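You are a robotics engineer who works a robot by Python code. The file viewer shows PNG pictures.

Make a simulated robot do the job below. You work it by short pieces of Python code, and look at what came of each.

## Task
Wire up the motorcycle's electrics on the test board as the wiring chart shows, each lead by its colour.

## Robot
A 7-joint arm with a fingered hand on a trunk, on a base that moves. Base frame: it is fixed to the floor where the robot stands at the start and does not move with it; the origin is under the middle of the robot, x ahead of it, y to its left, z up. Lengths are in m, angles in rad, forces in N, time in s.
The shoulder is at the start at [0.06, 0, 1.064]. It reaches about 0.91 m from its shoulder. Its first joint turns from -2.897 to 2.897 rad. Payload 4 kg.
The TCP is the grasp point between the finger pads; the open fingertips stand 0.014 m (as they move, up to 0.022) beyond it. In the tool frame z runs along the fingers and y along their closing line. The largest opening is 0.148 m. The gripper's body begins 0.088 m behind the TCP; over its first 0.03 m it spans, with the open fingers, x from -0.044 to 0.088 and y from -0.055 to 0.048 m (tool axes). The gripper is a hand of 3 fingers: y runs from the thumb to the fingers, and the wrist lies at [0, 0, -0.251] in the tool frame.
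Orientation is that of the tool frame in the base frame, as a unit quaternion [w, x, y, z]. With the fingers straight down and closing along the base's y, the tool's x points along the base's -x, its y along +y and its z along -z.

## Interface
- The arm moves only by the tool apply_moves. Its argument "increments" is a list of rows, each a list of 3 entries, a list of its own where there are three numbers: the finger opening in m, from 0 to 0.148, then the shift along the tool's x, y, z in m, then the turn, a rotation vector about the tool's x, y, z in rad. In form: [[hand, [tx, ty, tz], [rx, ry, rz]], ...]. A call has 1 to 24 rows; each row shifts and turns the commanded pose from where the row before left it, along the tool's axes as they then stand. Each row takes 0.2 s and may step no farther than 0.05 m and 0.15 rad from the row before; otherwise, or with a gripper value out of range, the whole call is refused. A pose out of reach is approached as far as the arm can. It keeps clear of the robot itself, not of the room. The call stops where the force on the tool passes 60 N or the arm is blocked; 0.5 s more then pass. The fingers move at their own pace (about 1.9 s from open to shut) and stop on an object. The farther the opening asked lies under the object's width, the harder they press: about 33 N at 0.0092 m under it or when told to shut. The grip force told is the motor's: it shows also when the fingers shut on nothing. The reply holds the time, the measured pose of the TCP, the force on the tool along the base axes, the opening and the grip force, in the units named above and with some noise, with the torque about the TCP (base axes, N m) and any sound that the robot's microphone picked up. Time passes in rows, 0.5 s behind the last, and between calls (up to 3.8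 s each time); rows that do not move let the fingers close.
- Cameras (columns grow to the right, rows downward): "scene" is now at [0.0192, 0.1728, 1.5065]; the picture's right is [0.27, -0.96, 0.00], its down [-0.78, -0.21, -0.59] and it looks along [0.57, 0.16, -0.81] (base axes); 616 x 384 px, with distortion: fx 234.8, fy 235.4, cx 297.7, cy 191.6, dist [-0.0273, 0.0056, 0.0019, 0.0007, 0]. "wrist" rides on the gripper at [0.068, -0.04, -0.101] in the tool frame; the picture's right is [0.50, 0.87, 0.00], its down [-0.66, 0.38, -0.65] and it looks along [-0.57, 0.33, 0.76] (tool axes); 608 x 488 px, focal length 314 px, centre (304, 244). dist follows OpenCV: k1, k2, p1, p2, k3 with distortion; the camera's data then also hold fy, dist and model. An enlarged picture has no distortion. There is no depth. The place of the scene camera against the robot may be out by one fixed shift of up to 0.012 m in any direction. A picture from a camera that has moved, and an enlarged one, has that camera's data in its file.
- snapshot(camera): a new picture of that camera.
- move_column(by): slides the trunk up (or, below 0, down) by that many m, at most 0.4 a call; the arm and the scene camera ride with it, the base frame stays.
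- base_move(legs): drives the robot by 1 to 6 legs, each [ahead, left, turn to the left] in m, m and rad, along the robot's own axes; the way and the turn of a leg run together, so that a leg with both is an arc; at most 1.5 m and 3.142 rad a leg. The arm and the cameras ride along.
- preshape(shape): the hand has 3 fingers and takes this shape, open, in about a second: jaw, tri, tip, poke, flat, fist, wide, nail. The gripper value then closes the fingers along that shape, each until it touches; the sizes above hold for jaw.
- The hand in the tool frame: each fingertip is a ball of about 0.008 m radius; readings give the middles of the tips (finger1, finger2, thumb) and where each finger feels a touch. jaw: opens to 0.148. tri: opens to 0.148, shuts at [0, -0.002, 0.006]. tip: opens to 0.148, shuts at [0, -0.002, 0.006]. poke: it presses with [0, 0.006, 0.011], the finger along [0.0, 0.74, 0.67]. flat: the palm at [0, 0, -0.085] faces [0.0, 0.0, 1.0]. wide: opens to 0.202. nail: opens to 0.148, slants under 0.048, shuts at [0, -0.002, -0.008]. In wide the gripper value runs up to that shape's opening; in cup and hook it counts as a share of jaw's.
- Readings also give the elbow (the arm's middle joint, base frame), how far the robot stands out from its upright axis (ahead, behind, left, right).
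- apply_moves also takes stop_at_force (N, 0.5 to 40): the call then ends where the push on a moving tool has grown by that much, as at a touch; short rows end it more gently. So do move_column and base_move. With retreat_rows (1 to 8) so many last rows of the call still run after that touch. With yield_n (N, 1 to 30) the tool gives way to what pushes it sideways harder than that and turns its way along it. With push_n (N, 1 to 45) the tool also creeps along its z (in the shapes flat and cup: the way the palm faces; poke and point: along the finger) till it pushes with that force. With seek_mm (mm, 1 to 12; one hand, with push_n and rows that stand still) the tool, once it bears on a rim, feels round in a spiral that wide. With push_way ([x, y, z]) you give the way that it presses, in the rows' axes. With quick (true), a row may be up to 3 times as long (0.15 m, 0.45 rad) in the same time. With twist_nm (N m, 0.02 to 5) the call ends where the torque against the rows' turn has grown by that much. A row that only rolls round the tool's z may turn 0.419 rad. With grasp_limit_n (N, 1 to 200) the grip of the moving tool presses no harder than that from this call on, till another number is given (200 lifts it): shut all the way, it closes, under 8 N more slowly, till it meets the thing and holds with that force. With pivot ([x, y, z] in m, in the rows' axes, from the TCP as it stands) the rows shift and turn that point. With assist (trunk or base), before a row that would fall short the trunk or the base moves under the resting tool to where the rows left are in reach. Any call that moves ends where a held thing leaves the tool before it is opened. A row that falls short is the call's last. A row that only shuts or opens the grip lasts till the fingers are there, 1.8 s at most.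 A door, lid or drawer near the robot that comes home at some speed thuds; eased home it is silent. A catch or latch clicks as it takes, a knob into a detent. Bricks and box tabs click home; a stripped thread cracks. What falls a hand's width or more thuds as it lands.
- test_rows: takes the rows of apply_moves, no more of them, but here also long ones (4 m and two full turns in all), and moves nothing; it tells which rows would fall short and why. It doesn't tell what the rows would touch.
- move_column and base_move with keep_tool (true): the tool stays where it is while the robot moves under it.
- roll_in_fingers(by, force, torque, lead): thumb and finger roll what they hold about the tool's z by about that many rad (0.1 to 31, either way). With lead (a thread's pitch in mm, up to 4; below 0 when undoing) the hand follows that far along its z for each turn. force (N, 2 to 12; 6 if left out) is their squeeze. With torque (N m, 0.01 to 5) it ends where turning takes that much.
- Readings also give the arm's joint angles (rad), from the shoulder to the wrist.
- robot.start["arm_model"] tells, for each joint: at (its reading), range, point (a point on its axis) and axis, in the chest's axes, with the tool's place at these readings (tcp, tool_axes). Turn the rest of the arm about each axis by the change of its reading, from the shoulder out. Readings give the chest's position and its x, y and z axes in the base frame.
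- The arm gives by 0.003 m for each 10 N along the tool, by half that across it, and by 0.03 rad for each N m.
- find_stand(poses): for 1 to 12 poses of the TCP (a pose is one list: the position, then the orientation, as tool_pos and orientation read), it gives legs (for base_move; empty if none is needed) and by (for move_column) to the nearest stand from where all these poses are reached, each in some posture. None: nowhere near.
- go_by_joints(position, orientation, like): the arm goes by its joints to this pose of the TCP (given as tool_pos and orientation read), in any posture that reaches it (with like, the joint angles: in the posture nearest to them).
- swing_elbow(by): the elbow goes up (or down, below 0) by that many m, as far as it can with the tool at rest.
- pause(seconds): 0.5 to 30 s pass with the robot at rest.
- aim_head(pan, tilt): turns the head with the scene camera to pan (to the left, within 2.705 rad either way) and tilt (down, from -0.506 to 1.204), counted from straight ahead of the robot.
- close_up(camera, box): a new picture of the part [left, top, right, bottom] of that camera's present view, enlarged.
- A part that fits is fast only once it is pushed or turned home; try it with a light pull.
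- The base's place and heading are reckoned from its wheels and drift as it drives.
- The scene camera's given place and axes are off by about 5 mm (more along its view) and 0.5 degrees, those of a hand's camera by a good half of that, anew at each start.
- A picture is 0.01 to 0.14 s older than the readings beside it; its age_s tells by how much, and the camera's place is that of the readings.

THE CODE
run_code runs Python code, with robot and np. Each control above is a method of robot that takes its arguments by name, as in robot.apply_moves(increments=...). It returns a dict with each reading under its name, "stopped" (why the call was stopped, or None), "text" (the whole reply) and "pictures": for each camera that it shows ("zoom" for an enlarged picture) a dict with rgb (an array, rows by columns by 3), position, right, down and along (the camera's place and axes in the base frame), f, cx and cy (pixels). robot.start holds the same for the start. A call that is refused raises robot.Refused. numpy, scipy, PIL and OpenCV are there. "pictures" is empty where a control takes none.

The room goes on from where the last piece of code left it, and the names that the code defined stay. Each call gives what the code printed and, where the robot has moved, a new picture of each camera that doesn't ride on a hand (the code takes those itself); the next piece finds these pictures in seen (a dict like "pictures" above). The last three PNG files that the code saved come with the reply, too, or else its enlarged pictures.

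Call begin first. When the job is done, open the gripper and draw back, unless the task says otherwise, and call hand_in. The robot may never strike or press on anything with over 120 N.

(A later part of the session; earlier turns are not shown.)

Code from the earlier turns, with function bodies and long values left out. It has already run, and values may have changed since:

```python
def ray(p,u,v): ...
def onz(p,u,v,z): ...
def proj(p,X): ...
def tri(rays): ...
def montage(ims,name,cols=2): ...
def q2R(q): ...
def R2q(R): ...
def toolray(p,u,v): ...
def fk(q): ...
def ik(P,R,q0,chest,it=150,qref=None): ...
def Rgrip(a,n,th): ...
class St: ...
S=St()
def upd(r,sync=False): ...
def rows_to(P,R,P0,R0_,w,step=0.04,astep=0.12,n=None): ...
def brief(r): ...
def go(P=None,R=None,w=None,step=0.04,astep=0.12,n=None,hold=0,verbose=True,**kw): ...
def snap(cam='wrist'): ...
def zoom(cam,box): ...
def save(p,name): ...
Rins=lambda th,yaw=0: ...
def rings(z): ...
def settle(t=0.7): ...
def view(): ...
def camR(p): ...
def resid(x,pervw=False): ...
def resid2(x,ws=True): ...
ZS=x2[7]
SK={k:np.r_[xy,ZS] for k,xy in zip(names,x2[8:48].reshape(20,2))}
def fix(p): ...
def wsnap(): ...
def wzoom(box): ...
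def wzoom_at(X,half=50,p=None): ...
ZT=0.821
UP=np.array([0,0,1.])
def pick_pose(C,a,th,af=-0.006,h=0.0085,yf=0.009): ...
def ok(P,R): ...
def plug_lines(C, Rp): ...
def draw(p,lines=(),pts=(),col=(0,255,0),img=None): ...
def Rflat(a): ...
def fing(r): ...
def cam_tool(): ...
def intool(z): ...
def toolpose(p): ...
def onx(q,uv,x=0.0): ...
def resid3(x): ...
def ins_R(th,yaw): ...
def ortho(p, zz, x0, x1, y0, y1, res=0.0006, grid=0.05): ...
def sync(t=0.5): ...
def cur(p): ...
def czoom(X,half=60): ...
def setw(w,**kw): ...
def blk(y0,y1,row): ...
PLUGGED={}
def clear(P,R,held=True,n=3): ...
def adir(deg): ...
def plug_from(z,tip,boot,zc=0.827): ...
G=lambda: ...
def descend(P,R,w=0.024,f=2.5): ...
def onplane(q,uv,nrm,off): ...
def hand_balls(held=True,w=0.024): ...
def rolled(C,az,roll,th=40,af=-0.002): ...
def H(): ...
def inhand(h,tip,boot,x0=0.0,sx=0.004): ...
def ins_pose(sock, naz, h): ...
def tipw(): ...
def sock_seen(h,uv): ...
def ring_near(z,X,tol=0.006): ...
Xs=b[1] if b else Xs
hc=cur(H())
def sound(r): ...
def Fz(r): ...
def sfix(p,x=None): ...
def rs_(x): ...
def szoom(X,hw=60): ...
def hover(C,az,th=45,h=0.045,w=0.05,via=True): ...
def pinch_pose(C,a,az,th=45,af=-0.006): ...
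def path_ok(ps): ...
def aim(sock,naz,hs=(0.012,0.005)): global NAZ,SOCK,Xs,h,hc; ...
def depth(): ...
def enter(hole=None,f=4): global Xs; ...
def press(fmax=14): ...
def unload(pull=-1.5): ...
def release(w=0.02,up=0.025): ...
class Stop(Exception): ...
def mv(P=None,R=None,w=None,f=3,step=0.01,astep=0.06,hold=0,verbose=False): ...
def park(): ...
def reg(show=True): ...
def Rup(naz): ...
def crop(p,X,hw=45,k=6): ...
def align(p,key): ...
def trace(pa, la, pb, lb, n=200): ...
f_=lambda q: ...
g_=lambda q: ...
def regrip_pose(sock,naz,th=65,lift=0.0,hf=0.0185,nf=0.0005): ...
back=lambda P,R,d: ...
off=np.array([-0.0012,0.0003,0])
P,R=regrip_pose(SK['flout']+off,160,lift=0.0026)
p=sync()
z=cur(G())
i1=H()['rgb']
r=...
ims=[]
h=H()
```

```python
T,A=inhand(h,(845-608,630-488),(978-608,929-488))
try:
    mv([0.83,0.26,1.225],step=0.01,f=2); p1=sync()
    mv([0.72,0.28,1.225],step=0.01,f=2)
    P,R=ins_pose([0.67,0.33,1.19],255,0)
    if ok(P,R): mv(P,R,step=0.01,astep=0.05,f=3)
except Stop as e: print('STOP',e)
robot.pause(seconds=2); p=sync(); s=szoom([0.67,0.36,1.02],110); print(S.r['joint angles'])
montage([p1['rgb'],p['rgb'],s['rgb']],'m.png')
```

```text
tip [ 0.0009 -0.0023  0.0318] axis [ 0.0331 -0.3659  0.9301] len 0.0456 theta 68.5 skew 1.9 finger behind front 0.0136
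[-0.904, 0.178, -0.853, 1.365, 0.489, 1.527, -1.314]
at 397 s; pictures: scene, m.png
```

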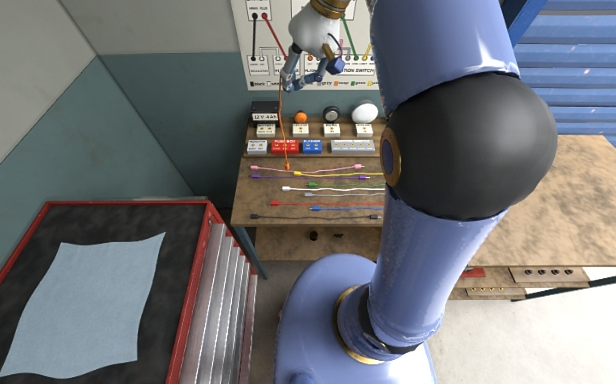

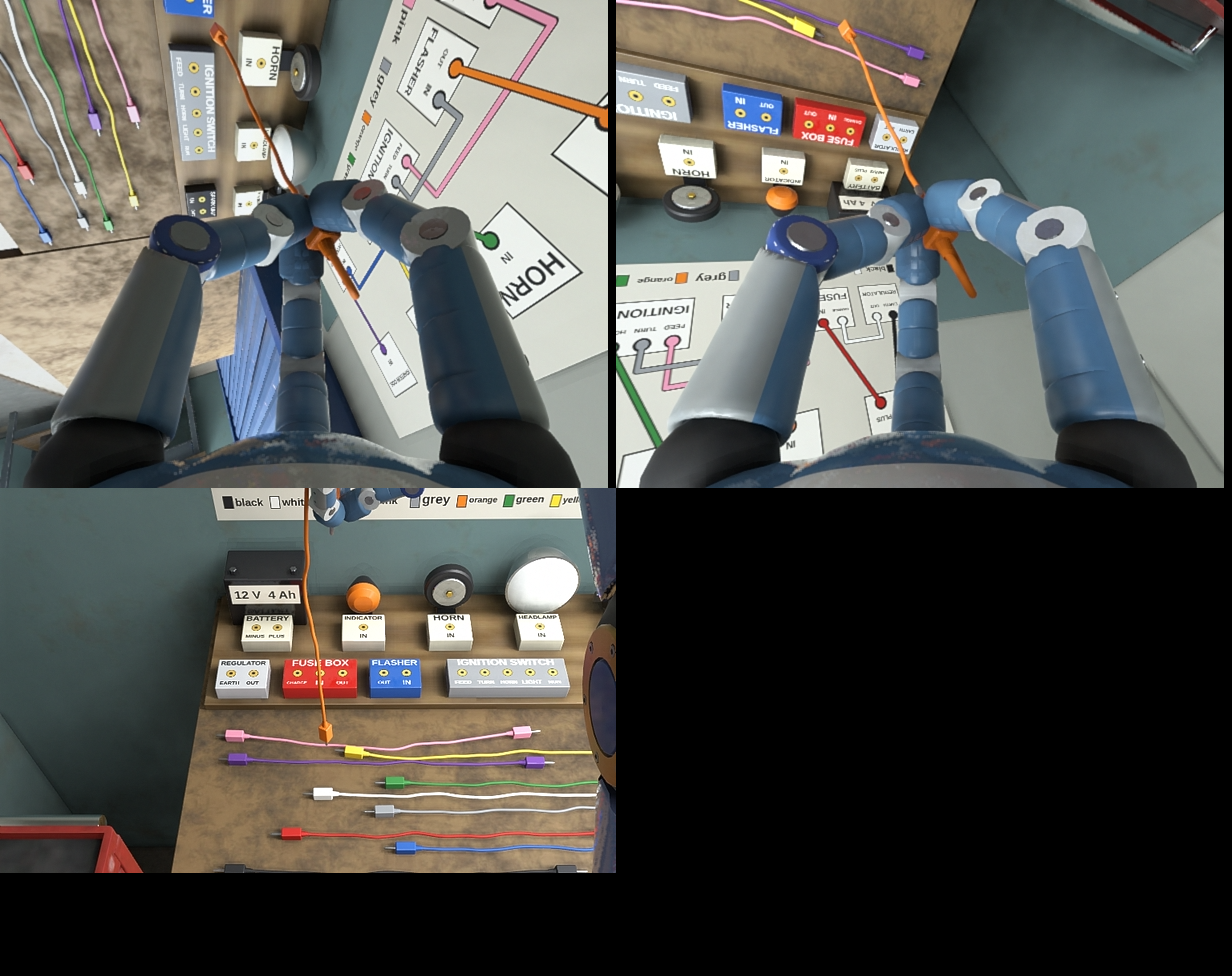

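```python
X,e=tri([ray(s,326,245),ray(p,230,29)]); print(X,e,tipw(),X-tipw())
z1=czoom(X,40); z2=szoom(X,25); montage([z1['rgb'],z2['rgb']],'m.png')
for nm,uv in [('whiteL',(323,306)),('purpleL',(237,271)),('redL',(291,345)),('pinkL',(234,247))]: print(nm,onz(s,*uv,0.828))
```

```text
[0.6932 0.3491 0.909 ] [np.float64(0.0005062497337679537), np.float64(0.0005062497337681532)] [0.6703 0.3299 1.1893] [ 0.0229  0.0193 -0.2802]
whiteL [0.6608 0.3559 0.828 ]
purpleL [0.7151 0.4698 0.828 ]
redL [0.6043 0.3928 0.828 ]
pinkL [0.7548 0.478  0.828 ]
at 397 s; pictures: m.png
```

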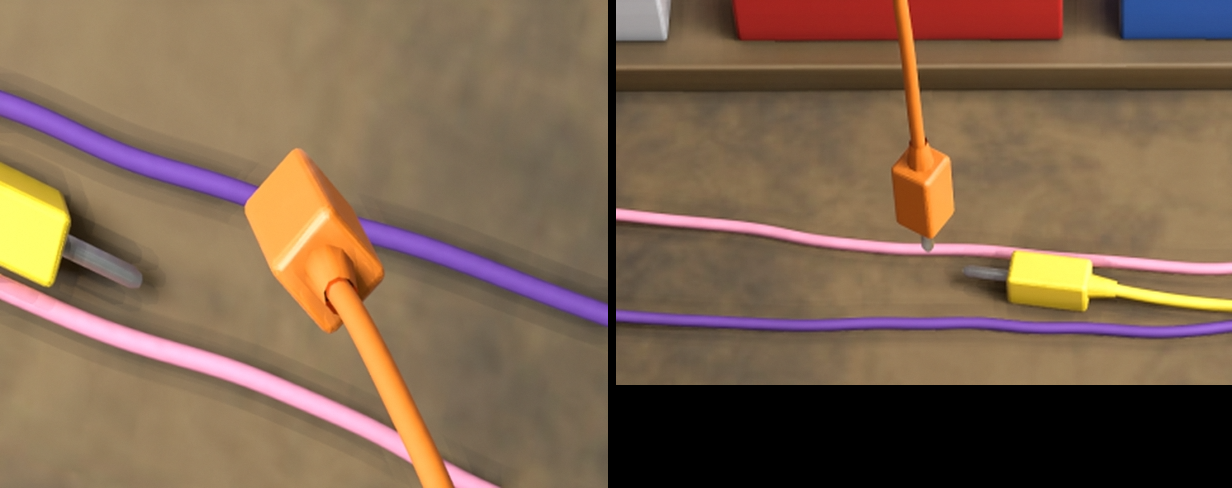

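```python
def lay(tail_tip,hang,sock,naz,h_end=0.05,slack=0.015,f=2.5):
    # hang: offset of the hanging pin tip from the held tip
    G0=np.r_[tail_tip[:2],ZT]; H0=G0-hang; E=np.array(sock)+[0,0,h_end]
    mv(*ins_pose(H0+[0,0,0.04],naz,0),step=0.01,f=f); robot.pause(seconds=2)
    mv(*ins_pose(H0,naz,0),step=0.005,f=f)
    v0=H0-G0;v1=E-G0;r0=np.linalg.norm(v0);r1=np.linalg.norm(v1);om=np.arccos(v0@v1/r0/r1)
    print('r0 %.3f r1 %.3f'%(r0,r1))
    for t in np.linspace(0,1,7)[1:]:
        d=(np.sin((1-t)*om)*v0/r0+np.sin(t*om)*v1/r1)/np.sin(om)
        rr=r0+(r1-r0)*t**2-slack*np.sin(np.pi*t)
        mv(*ins_pose(G0+d*rr,naz,0),step=0.01,f=f)
print(clear(*ins_pose(SK['ind'],250,-0.014)), path_ok([ins_pose([0.63,0.41,1.13],250,0),ins_pose([0.85,0.34,1.03],250,0),ins_pose(SK['ind'],250,0.05),ins_pose(SK['ind'],250,-0.02)]))
print(clear(*ins_pose(SK['ind'],235,-0.014)), path_ok([ins_pose([0.63,0.41,1.13],235,0),ins_pose([0.85,0.34,1.03],235,0),ins_pose(SK['ind'],235,0.05),ins_pose(SK['ind'],235,-0.02)]))
```

```text
[('indx', 'f21', 3.6), ('indb', 'th0', 6.6), ('board', 'th0', 27.5)] True
[('indx', 'f21', 6.4), ('indb', 'th0', 6.6), ('board', 'th0', 27.5)] True
at 397 s; pictures: scene
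```

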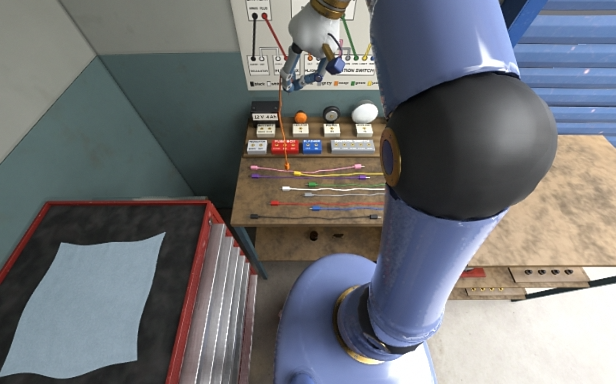

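```python
try: lay([0.648,0.435],np.array([0.023,0.019,-0.306]),SK['ind'],250)
except Stop as e: print('STOP',e)
p=sync(); h=H(); s=szoom([0.80,0.36,0.88],65); print(S.r['joint angles'])
montage([p['rgb'],h['rgb'],s['rgb']],'m.png')
```

```text
r0 0.307 r1 0.324
[-0.213, 1.192, -0.552, 0.518, 0.866, 1.4, -1.393]
at 427 s; pictures: scene, m.png
```

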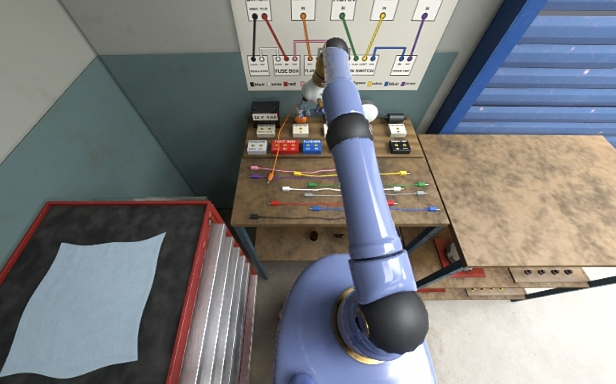

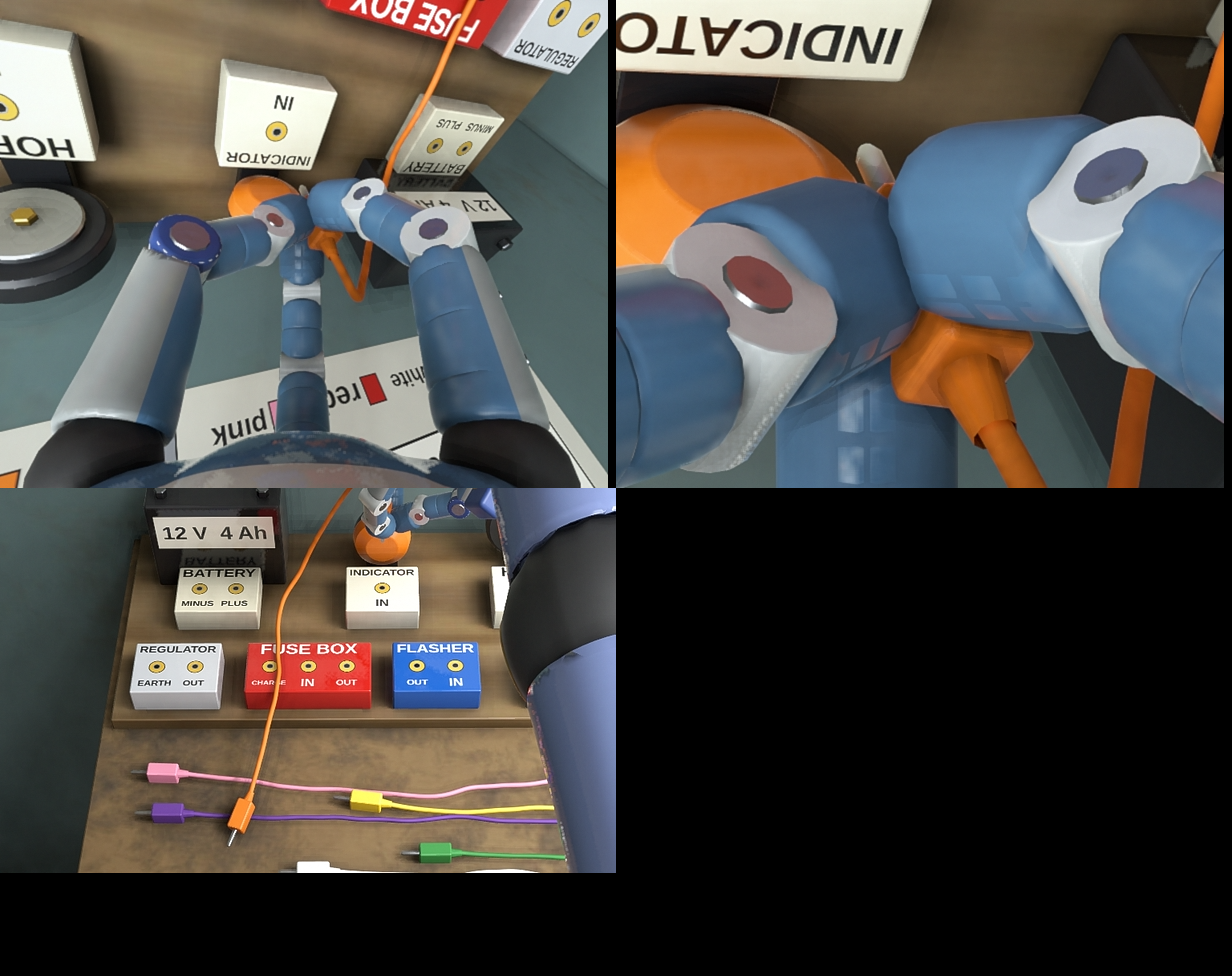

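```python
T,A=inhand(h,(864-616,145),(997-616,433))
s1=szoom([0.72,0.41,0.83],22); P0=S.P.copy()
try:
    mv(P0+[0.0,-0.012,0.035],step=0.005,f=2,hold=2)
except Stop as e: print('STOP',e)
s2=szoom([0.72,0.41,0.83],22); montage([s1['rgb'],s2['rgb']],'m.png')
```

```text
tip [ 0.0003 -0.0004  0.0336] axis [ 0.012  -0.3517  0.936 ] len 0.0456 theta 69.4 skew 0.7 finger behind front 0.0146
at 429 s; pictures: scene, m.png
```

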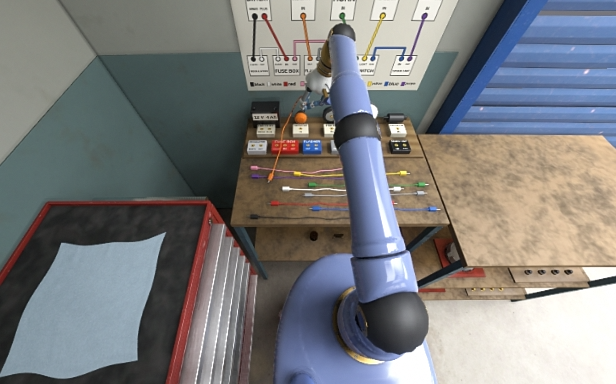

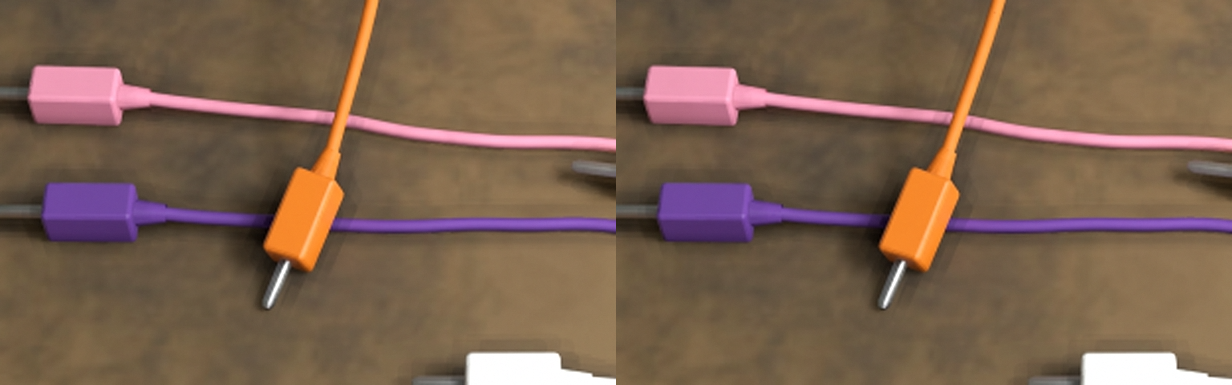

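```python
ims=[]
try:
    for d in ([0.0,-0.045,0.045],[0.0,-0.07,0.05]):
        mv(P0+d,step=0.005,f=2,hold=2); s2=szoom([0.72,0.41,0.83],22); ims.append(s2['rgb'])
except Stop as e: print('STOP',e)
print(S.r['joint angles'],S.mP); montage(ims,'m.png')
```

```text
[-0.054, 1.232, -0.672, 0.267, 0.99, 1.604, -1.384] [0.9284 0.2228 0.9845]
at 434 s; pictures: scene, m.png
```

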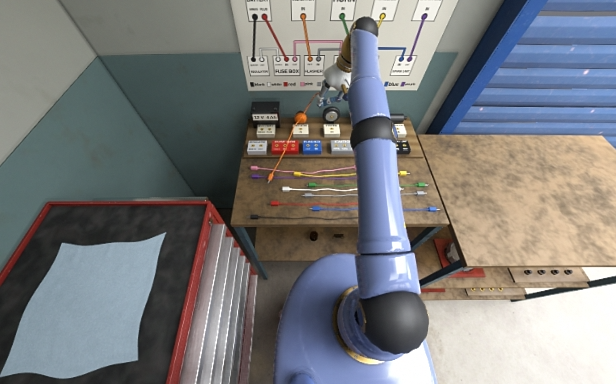

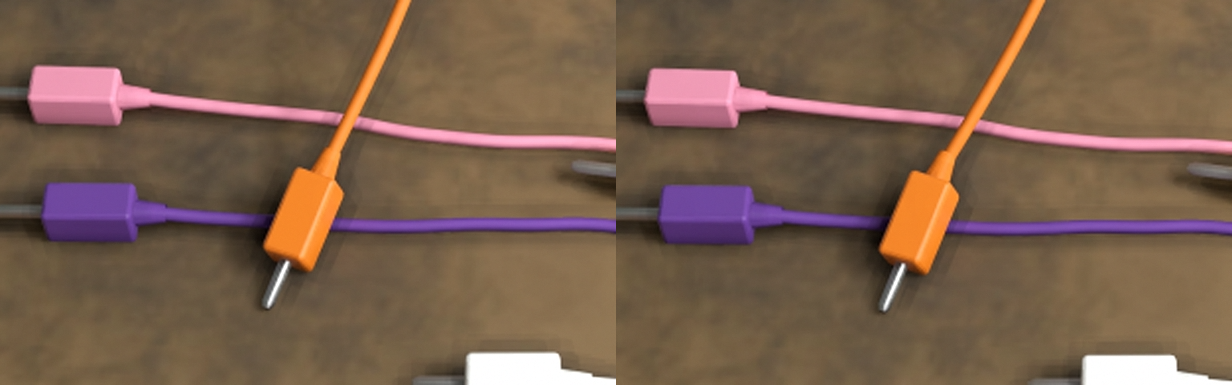

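```python
def lay(tail_tip,hang,sock,naz,h_end=0.05,f=2.5,look=None):
    G0=np.r_[tail_tip[:2],ZT]; H0=G0-hang; E=np.array(sock)+[0,0,h_end]
    u=E-G0;u[2]=0;u/=np.linalg.norm(u)
    mv(*ins_pose(H0+[0,0,0.04],naz,0),step=0.01,f=f); robot.pause(seconds=2)
    mv(*ins_pose(H0,naz,0),step=0.005,f=f)
    for a_,b_ in ((0.025,0.02),(0.07,0.075),(0.15,0.14)):
        mv(*ins_pose(H0+u*a_-UP*b_,naz,0),step=0.005,f=f)
        if look is not None: look.append(szoom(G0,35)['rgb'])
    mv(*ins_pose(E+[0,0,0.03],naz,0),step=0.01,f=f)
    mv(*ins_pose(E,naz,0),step=0.01,f=f)
ims=[]
try:
    mv(*ins_pose([0.83,0.31,1.03],250,0),step=0.01,f=2.5)
    mv(*ins_pose([0.70,0.39,1.10],250,0),step=0.01,f=2.5)
    mv(*ins_pose([0.68,0.395,1.17],250,0),step=0.01,f=2.5)
    lay([0.640,0.44],np.array([0.023,0.019,-0.306]),SK['ind'],250,look=ims)
except Stop as e: print('STOP',e)
p=sync(); h=H(); s=szoom([0.80,0.36,0.88],65); print(S.r['joint angles'])
montage(ims+[s['rgb'],h['rgb']],'m.png')
```

```text
[-0.234, 1.175, -0.579, 0.559, 0.885, 1.391, -1.353]
at 479 s; pictures: scene, m.png
```

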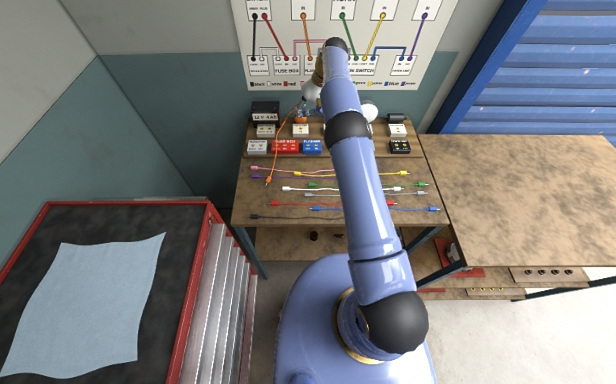

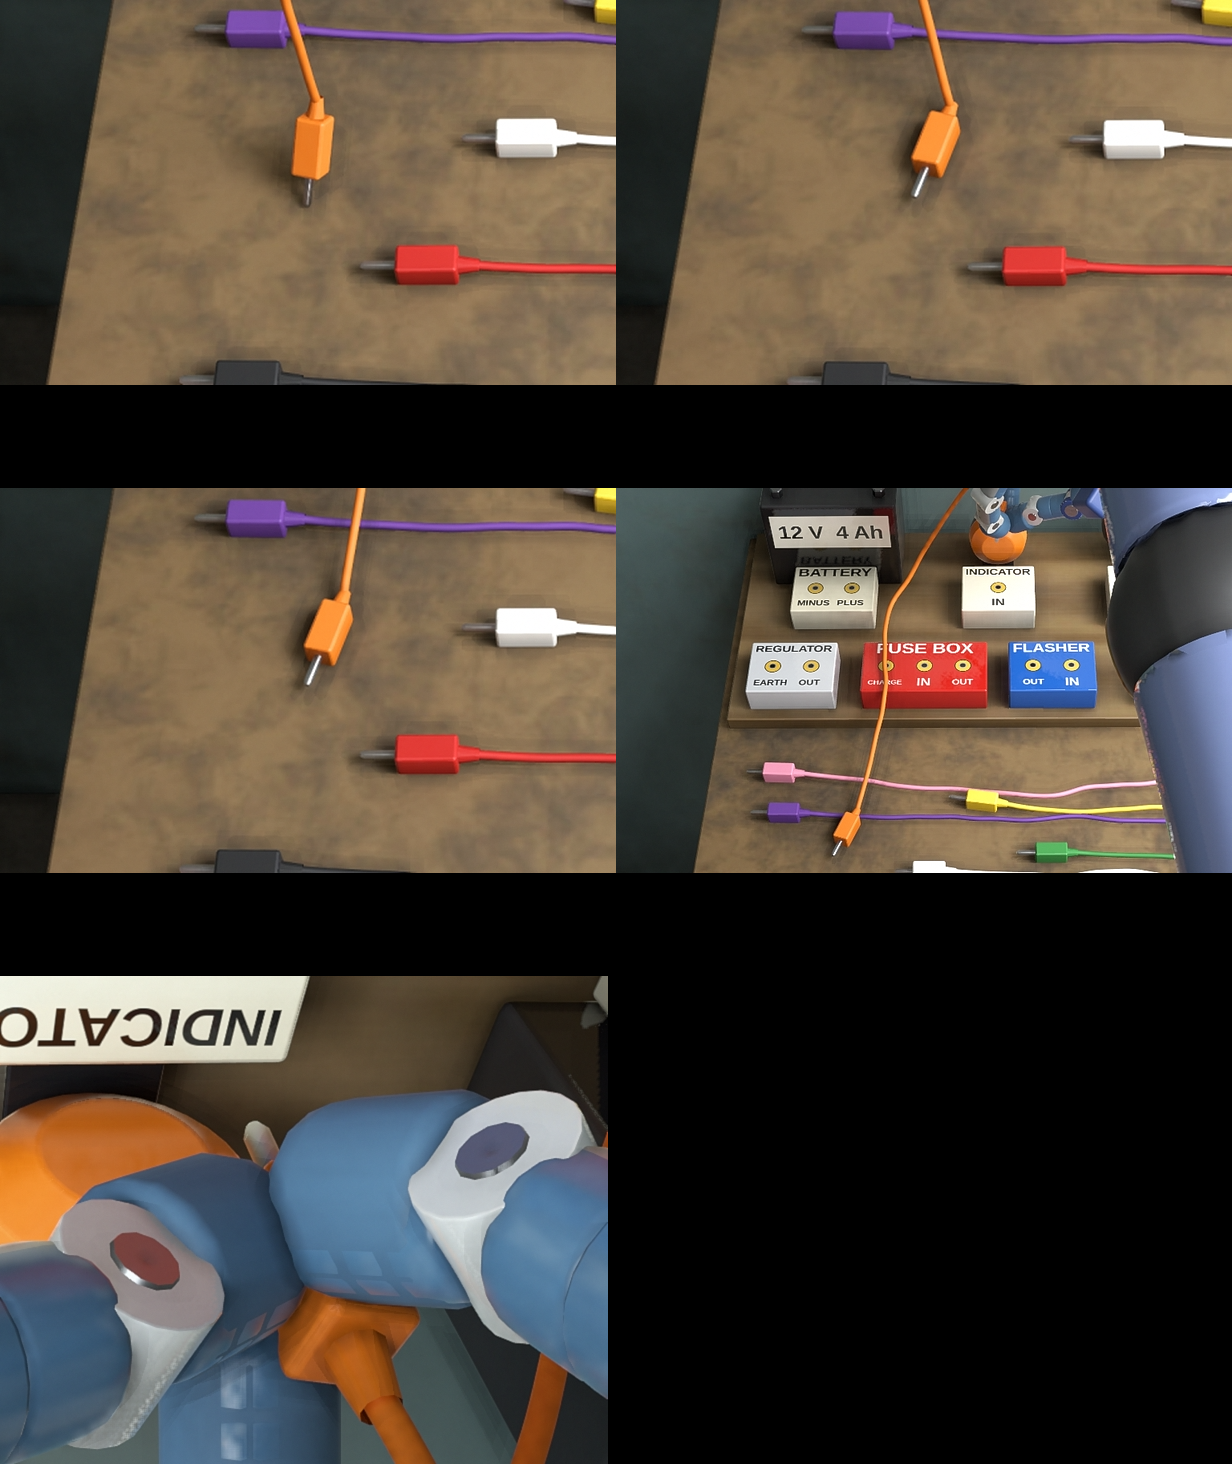

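```python
T,A=inhand(h,(251,1122-976),(383,1410-976))
aim('ind',250); print(S.r['joint angles'])
```

```text
tip [0.0004 0.     0.0336] axis [ 0.0131 -0.3484  0.9373] len 0.0456 theta 69.6 skew 0.8 finger behind front 0.0146
h 0.012 ring [1.5 0.5 0. ] tip-ring [ 0.  -0.2 13.6]
h 0.005 ring [0.4 0.1 0. ] tip-ring [-0.4 -0.3  4.8]
tip-ring [-1.5 -0.9  4.3] [-0.0008 -0.0015 -1.    ]
[-0.234, 1.227, -0.555, 0.592, 0.88, 1.316, -1.396]
at 485 s; pictures: scene, m.png
```

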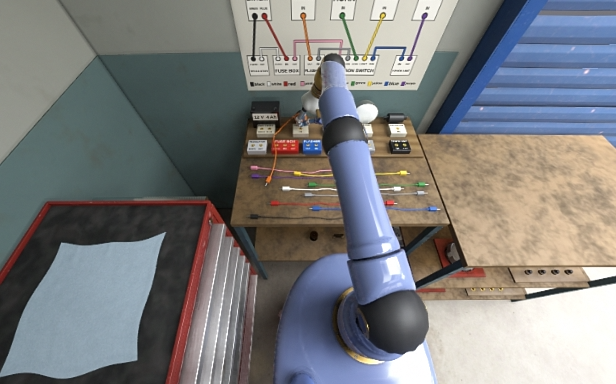

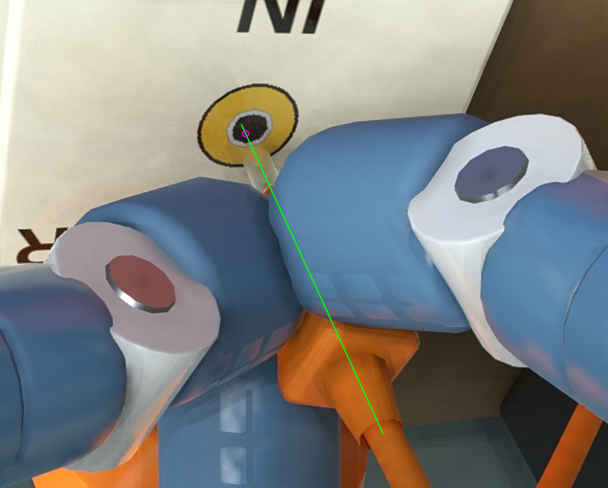

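```python
def release(w=0.02,up=0.012):
    r=setw(w); print('open',Fz(r),r.get('touch'),sound(r)); i1=H()['rgb']
    try: r=mv(S.P+[0,0,up],step=0.003,f=2); print(sound(r))
    except Stop as e: print('STOP',e)
    p=sync(); s=szoom(SK[SOCK]+[-0.04,0,0.07],55)
    montage([i1,p['rgb'],s['rgb']],'m.png')
def insert(hole,col,**kw):
    d=enter(hole)
    if d>3 and press():
        unload(); release(**kw); PLUGGED[SOCK]=col
    else: 
        global hc
        hc=cur(H()); save(hc,'m.png')
insert((250,128),'orange')
```

```text
P[0.9299, 0.2934, 0.8859] F[-0.1, -0.2, 1.6] M[0.01, -0.02, -0.03] w0.0061 ff19.8 stopped in row 6: the force on the tool changed by as much as was asked; the commanded pose now lies on the row's line, as far along as the tool got err [ 0.7 -1.5  6.5] [-0.001  0.001 -0.003]
enter depth 0.2 [0.07, 0.03, 1.42] []
at 488 s; pictures: scene, m.png
```

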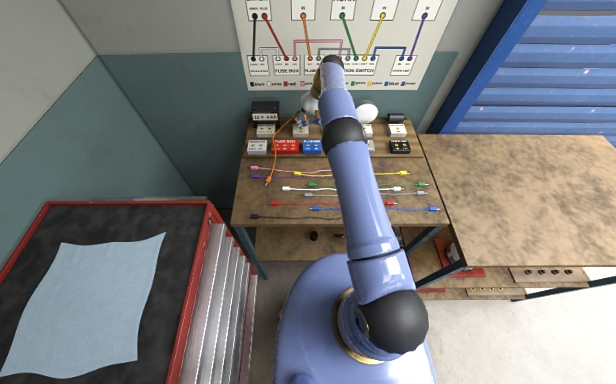

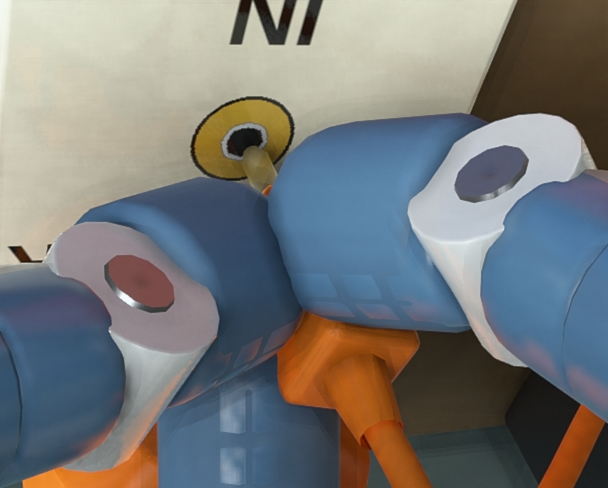

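```python
def nudge(hole,tip):
    global Xs
    d=onz(hc,*hole,ZS)-onz(hc,*tip,ZS); print('shift',(d*1000).round(1))
    go(S.P+[0,0,0.002],hold=1,verbose=False); go(S.P+d,hold=2,verbose=False)
    Xs=onz(hc,*hole,ZS)
    r=go(S.P+[0,0,-0.008],step=0.001,stop_at_force=4,verbose=False); sync()
    print('enter depth %.1f'%depth(),Fz(S.r),sound(r)); return depth()
def finish(d,col,**kw):
    global hc
    if d>3 and press():
        unload(); release(**kw); PLUGGED[SOCK]=col
    else: hc=cur(H()); save(hc,'m.png')
finish(nudge((244,141),(252,150)),'orange')
```

```text
shift [-1.4 -1.4  0. ]
enter depth 3.9 [-0.32, -1.49, 3.68] []
  5.8 [-0.67, -0.53, 2.55] 
  7.7 [-0.07, -0.81, 4.07] 
  8.9 [-0.32, -0.73, 5.44] 
  9.4 [0.1, -1.43, 6.02] 
  9.6 [-0.37, -1.34, 8.06] 
  10.4 [-0.14, -1.66, 9.13] 
  10.8 [0.15, -2.09, 10.59] 
  13.9 [-1.09, -1.22, 8.3] ['heard: snap']
  14.7 [-0.3, -0.64, 8.96] 
  15.0 [-1.14, -1.91, 11.35] 
pull: depth 13.2 [-0.36, -1.04, -2.04] []
open [-0.52, -0.43, 0.24] [None, None, [0.0048, -0.0167, 0.014]] []
P[0.9279, 0.2965, 0.874] F[-0.3, -1.0, 3.0] M[-0.05, 0.02, -0.01] w0.0192 ff0.0 stopped in row 1: the held thing left the tool; the commanded pose is now the measured one err [ -1.4   1.9 -12.2] [-0.001  0.    -0.001]
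STOP stopped in row 1: the held thing left the tool; the commanded pose is now the measured one
at 515 s; pictures: scene, m.png
```

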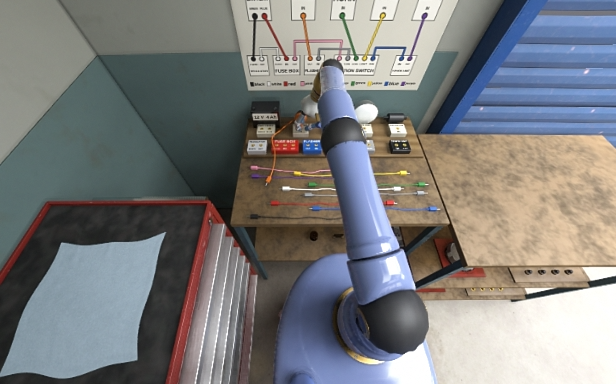

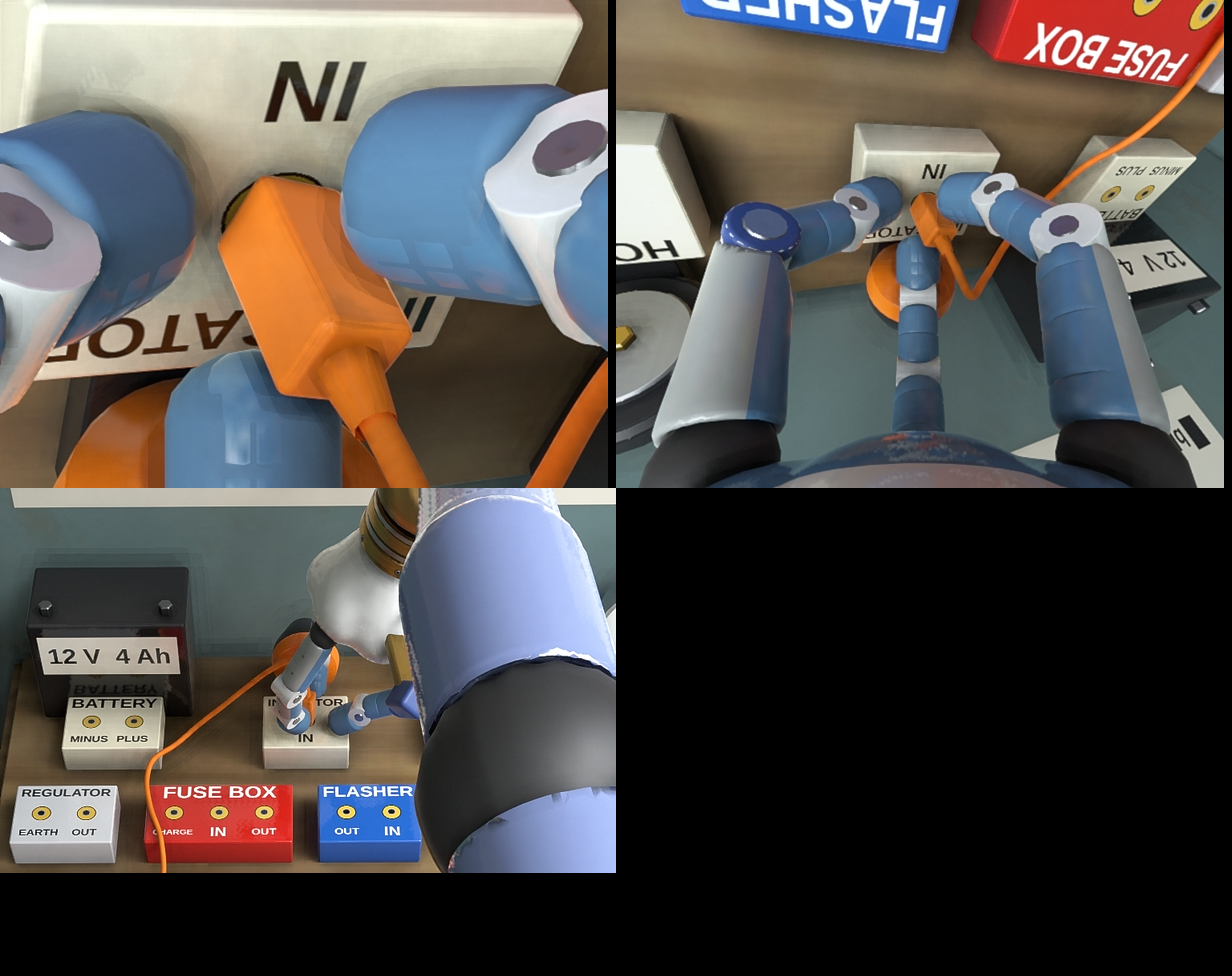

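```python
def retreat(naz,up=0.015,back=0.05):
    mv(S.P+[0,0,up],step=0.003,f=2)
    mv(S.P+back*adir(naz)+[0,0,0.03],step=0.004,f=2)
    mv(S.P+0.04*adir(naz)+[-0.03,0,0.08],step=0.008,f=2)
try:
    retreat(250)
    mv([0.72,0.25,1.08],Rins(75,40),step=0.03,f=4); sync()
    s=szoom([0.80,0.37,0.86],60); s2=szoom([0.70,0.42,0.83],22); montage([s['rgb'],s2['rgb']],'m.png')
except Stop as e: print('STOP',e)
```

```text
at 532 s; pictures: scene, m.png
```

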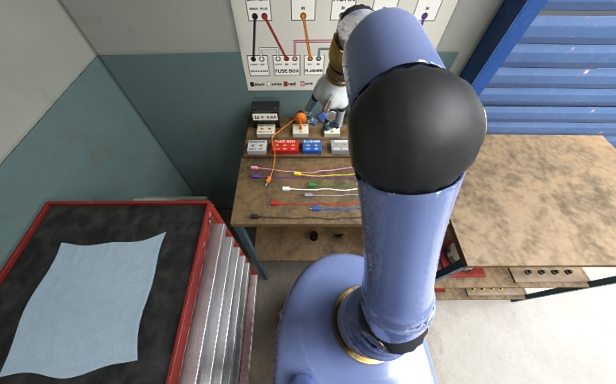

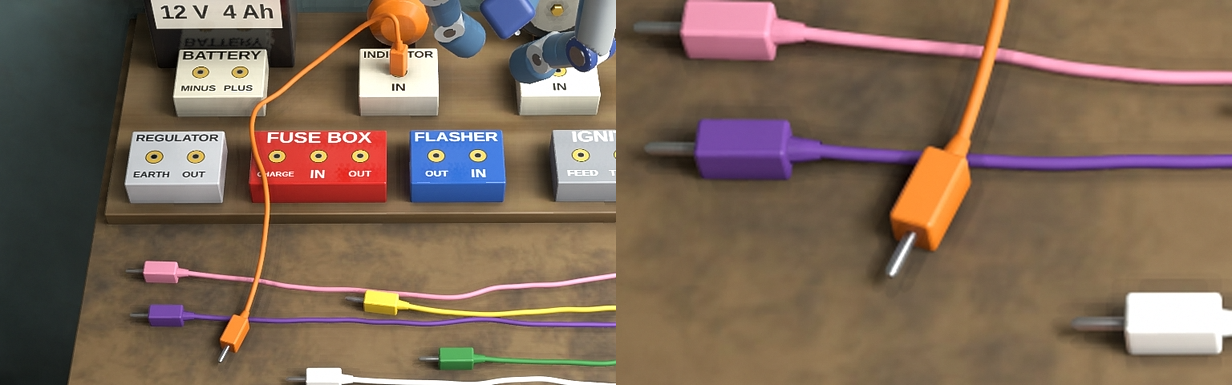

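```python
C,a=plug_from(s2,(889-616,276),(962-616,135)); az=np.degrees(np.arctan2(a[1],a[0]))
for th in (45,40):
    P,R=pick_pose(C,a,th); print(th,clear(P,R,0.022),path_ok([(np.r_[P[:2],1.0],R),(P,R)]))
```

```text
plug [0.7006 0.4197 0.827 ] az 160.8 len 0.0468
would fall short: row 4 (row 4: joint 6 at its end (1 is at the shoulder); short by 0.013 m and 0.105 rad; another posture of the arm reaches the last pose; with assist the robot looks for a place from which the rows are in reach)
fingertips at the last pose, as now bent (base frame): [[0.71, 0.435, 0.831], [0.7, 0.404, 0.831], [0.687, 0.426, 0.85]]
45 [('fuse', 'body', 33.1), ('reg', 'f12', 33.1), ('board', 'f12', 35.5)] False
40 [('reg', 'f12', 38.4), ('board', 'f11', 39.7), ('fuse', 'f12', 41.9)] True
at 532 s; pictures: scene
```

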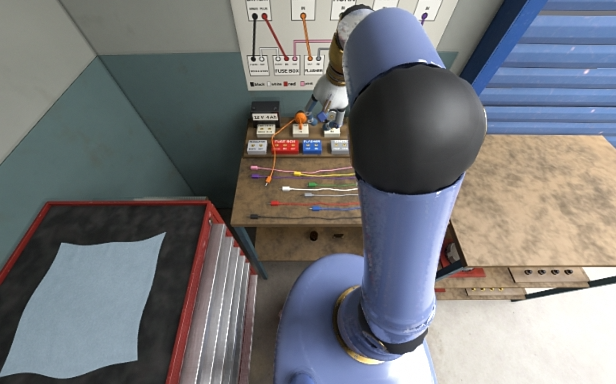

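```python
def hover(C,az,th=45,h=0.04,w=0.06,zv=1.03,via=()):
    P,R=pick_pose(C,adir(az),th)
    ps=list(via)+[(np.r_[P[:2],zv],R),(P+[0,0,h],R)]
    if not path_ok(ps+[(P,R)]): return None,None
    print('clear',clear(P+[0,0,h],R,w),clear(P,R,0.022))
    try:
        for i,(Pi,Ri) in enumerate(ps): mv(Pi,Ri,w=w,step=0.02,astep=0.1,f=4 if i<len(ps)-1 else 2.5)
    except Stop as e: print('STOP',e)
    p=sync(); print(S.r['joint angles'])
    z=czoom(C,70); montage([p['rgb'],z['rgb']],'m.png'); return p,z
p,z=hover(C,az,42,zv=0.93,via=[([0.70,0.38,1.02],Rins(90,0))])
```

```text
clear [('reg', 'f11', 52.1), ('board', 'f11', 60.3), ('fuse', 'f12', 61.1)] [('reg', 'f12', 36.3), ('board', 'f12', 38.1), ('fuse', 'body', 39.0)]
[-0.515, 1.271, -0.579, 0.71, 0.916, 1.927, 0.489]
at 546 s; pictures: scene, m.png
```

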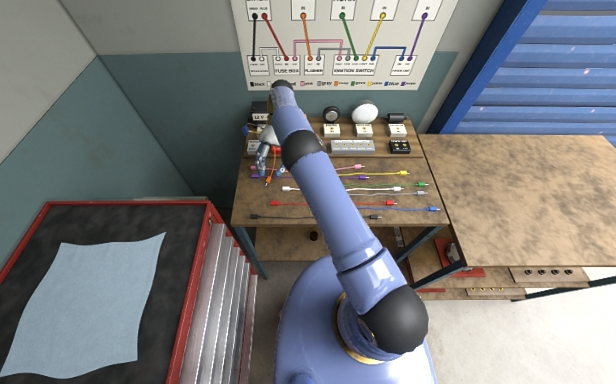

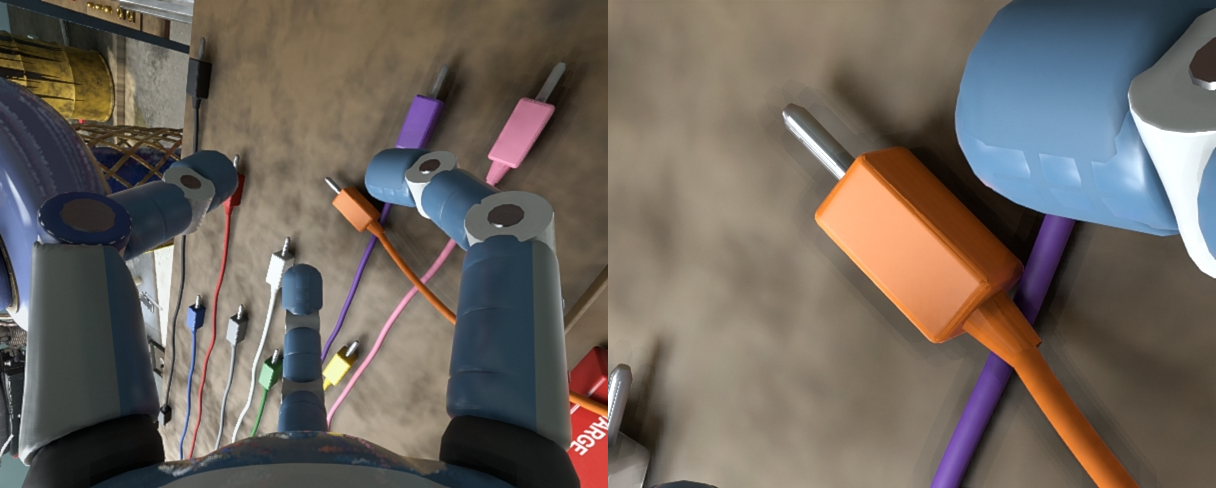

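```python
C,a=plug_from(z,(179,108),(419,357)); az=np.degrees(np.arctan2(a[1],a[0]))
print(tri([ray(z,179,108),ray(s2,889-616,276)]),tri([ray(z,419,357),ray(s2,962-616,135)]))
i0=draw(z,plug_lines(C,Rflat(a)))
def descend(P,R,w=0.021,f=2.0):
    setw(w); mv(P+[0,0,0.012],R,step=0.01,hold=2,f=2.5)
    r=go(P+[0,0,-0.004],R,step=0.002,stop_at_force=f,verbose=False)
    sync(); print('down',((S.P-P)*1000).round(1),Fz(S.r),S.r.get('touch'))
P,R=pinch_pose(C,a,az,42,af=-0.005)
descend(P,R); montage([i0,G()['rgb']],'m.png')
```

```text
plug [0.7015 0.4199 0.827 ] az 159.5 len 0.0456
(array([0.6766, 0.4286, 0.8256]), [np.float64(4.5647439030310253e-05), np.float64(4.564743903021406e-05)]) (array([0.72  , 0.413 , 0.8268]), [np.float64(6.453164935070108e-05), np.float64(6.45316493507173e-05)])
P[0.7038, 0.4193, 0.8405] F[-0.5, 0.6, 1.2] M[0.06, -0.04, 0.01] w0.0214 ff0.1 stopped in row 8: the force on the tool changed by as much as was asked; the commanded pose now lies on the row's line, as far along as the tool got err [0.1 0.2 4.5] [0.003 0.003 0.002]
down [ 0.2 -0.6  0.4] [-0.61, 0.39, 1.29] None
at 552 s; pictures: scene, m.png
```

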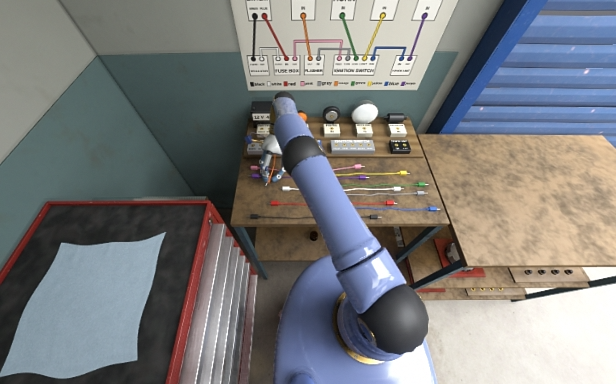

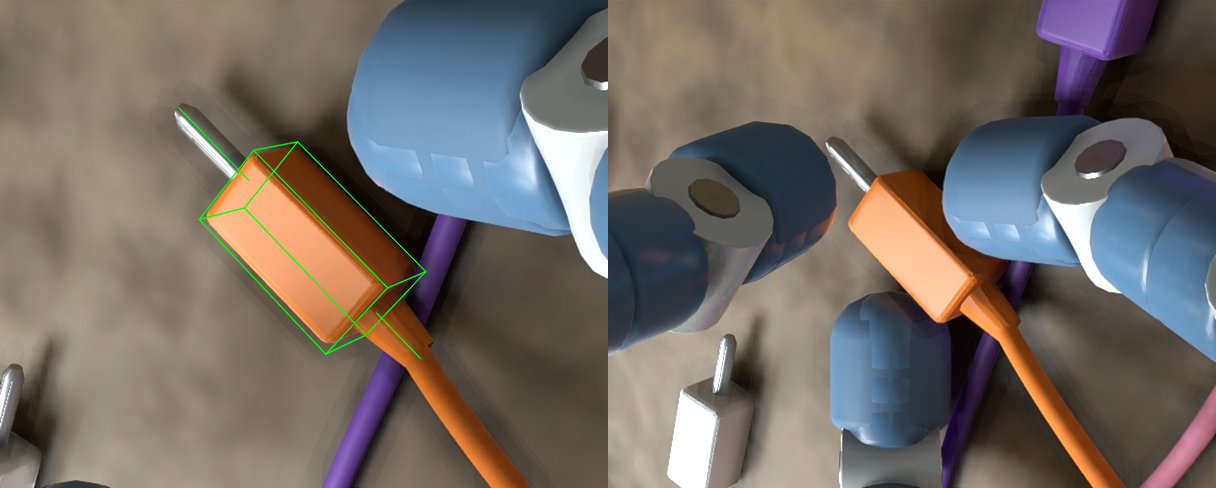

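```python
def grip(lift=(0,0,0.035)):
    global h
    r=setw(0.0,grasp_limit_n=8); r=go(hold=2,verbose=False); print(fing(r))
    mv(S.P+np.array(lift),step=0.005,f=2.5)
    r=go(w=0.0,hold=4,grasp_limit_n=20,verbose=False); print(fing(r))
    p=sync(); h=H(); montage([h['rgb'],p['rgb']],'m.png')
grip()
```

```text
w0.0021 ff7.9 tips[[0.0109, 0.006, 0.0051], [-0.0121, 0.0061, 0.0057], [0.0001, -0.0033, 0.0049]] touch[[0.0055, 0.0048, 0.0061], [-0.0066, 0.0069, 0.0046], [-0.0002, 0.0, 0.0091]]
w0.0019 ff20.2 tips[[0.0119, 0.0064, 0.0054], [-0.0112, 0.0062, 0.005], [0.0, 0.0007, 0.0048]] touch[[0.0055, 0.0051, 0.0051], [-0.0061, 0.0056, 0.0052], [-0.0007, 0.0042, 0.006]]
at 558 s; pictures: scene, m.png
```

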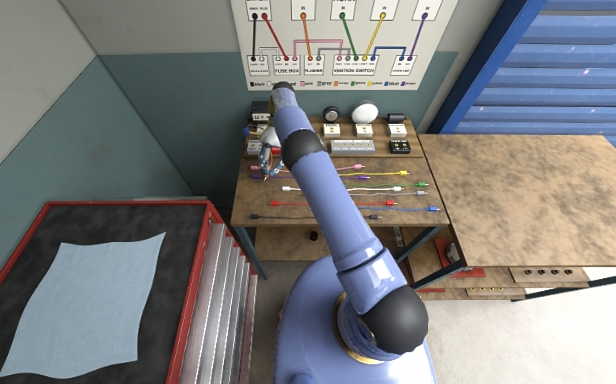

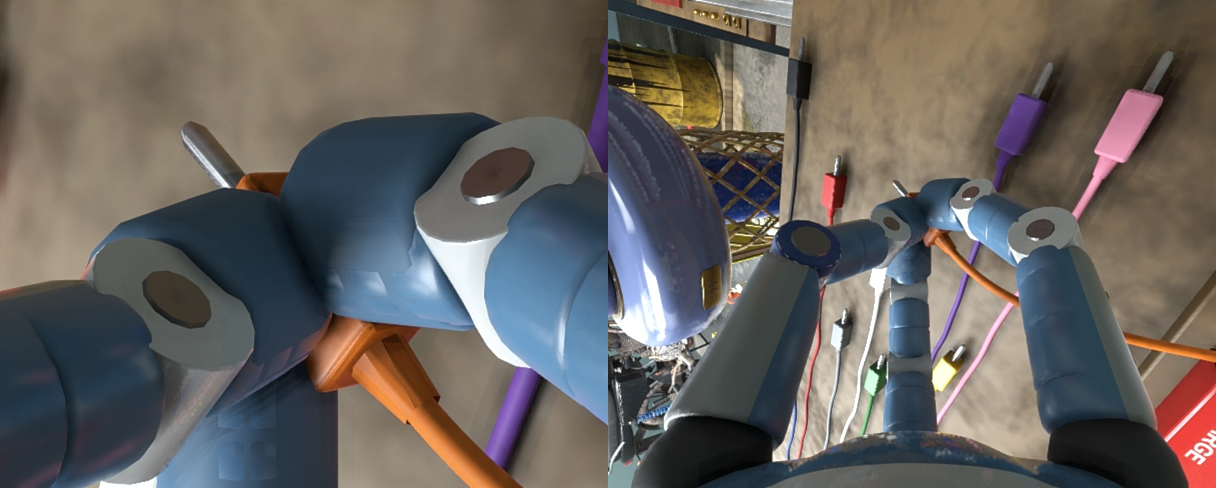

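```python
def seat(T,A,r=None):
    r=r or S.r; nt=np.array([0,0,-1.]);nt=nt-A*(nt@A);nt/=np.linalg.norm(nt)
    for nm,f in zip(('f1','f2','th'),r['fingertips']):
        d=np.array(f)-T; print(nm,'behind front %.1f  n %.1f'%(-(d@A)*1000-14,d@nt*1000),end=' | ')
    print()
T,A=inhand(h,(187,124),(425,409)); seat(T,A)
seat(np.array([-0.0012,-0.0085,0.0335]),np.array([-0.0378,-0.5605,0.8273]),dict(fingertips=[[0.0114, 0.0051, 0.005], [-0.0115, 0.005, 0.0051], [0.0006, -0.0036, 0.0048]]))
```

```text
tip [ 0.0002 -0.0087  0.0317] axis [ 0.0052 -0.6699  0.7424] len 0.0456 theta 47.9 skew 0.3 finger behind front 0.0150
f1 behind front 15.6  n 6.5 | f2 behind front 15.8  n 6.8 | th behind front 12.3  n 11.1 | 
f1 behind front 17.7  n 4.1 | f2 behind front 16.7  n 5.4 | th behind front 12.6  n 12.0 |
at 558 s; pictures: none, as the robot has not moved
```

```python
def putdown(xy=None):
    # make the plug level, lower until it touches, open
    a=S.R@A; a[2]=0; a/=np.linalg.norm(a)
    nt=np.array([0,0,-1.]);nt=nt-A*(nt@A);nt/=np.linalg.norm(nt)
    R=np.c_[a,UP,np.cross(a,UP)]@np.c_[A,nt,np.cross(A,nt)].T
    Ct=T-0.026*A; c=S.P+S.R@Ct
    if xy is not None: c[:2]=xy
    P=np.r_[c[:2],ZT+0.006]-R@Ct
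    mv(P+[0,0,0.012],R,step=0.008,f=2.5)
    go(P+[0,0,-0.004],R,step=0.002,stop_at_force=1.5,verbose=False); sync()
    go(S.P+[0,0,0.001],verbose=False); setw(0.024); sync(); print('put',((S.P-P)*1000).round(1),Fz(S.r))
    return np.r_[c[:2],0.827],a
C,a=putdown([0.692,0.423])
go(S.P+[0,0,0.004],hold=2,verbose=False); sync(); z=cur(G()); save(draw(z,plug_lines(C,Rflat(a))),'m.png')
```

```text
P[0.6974, 0.4214, 0.8409] F[-0.9, -0.3, 1.1] M[0.01, 0.02, -0.01] w0.0013 ff20.6 stopped in row 8: the force on the tool changed by as much as was asked; the commanded pose now lies on the row's line, as far along as the tool got err [ 2.3 -0.3  3.1] [-0.001 -0.009 -0.004]
put [ 1.1  0.3 -0.4] [0.01, 0.15, 0.31]
at 565 s; pictures: scene, m.png
```

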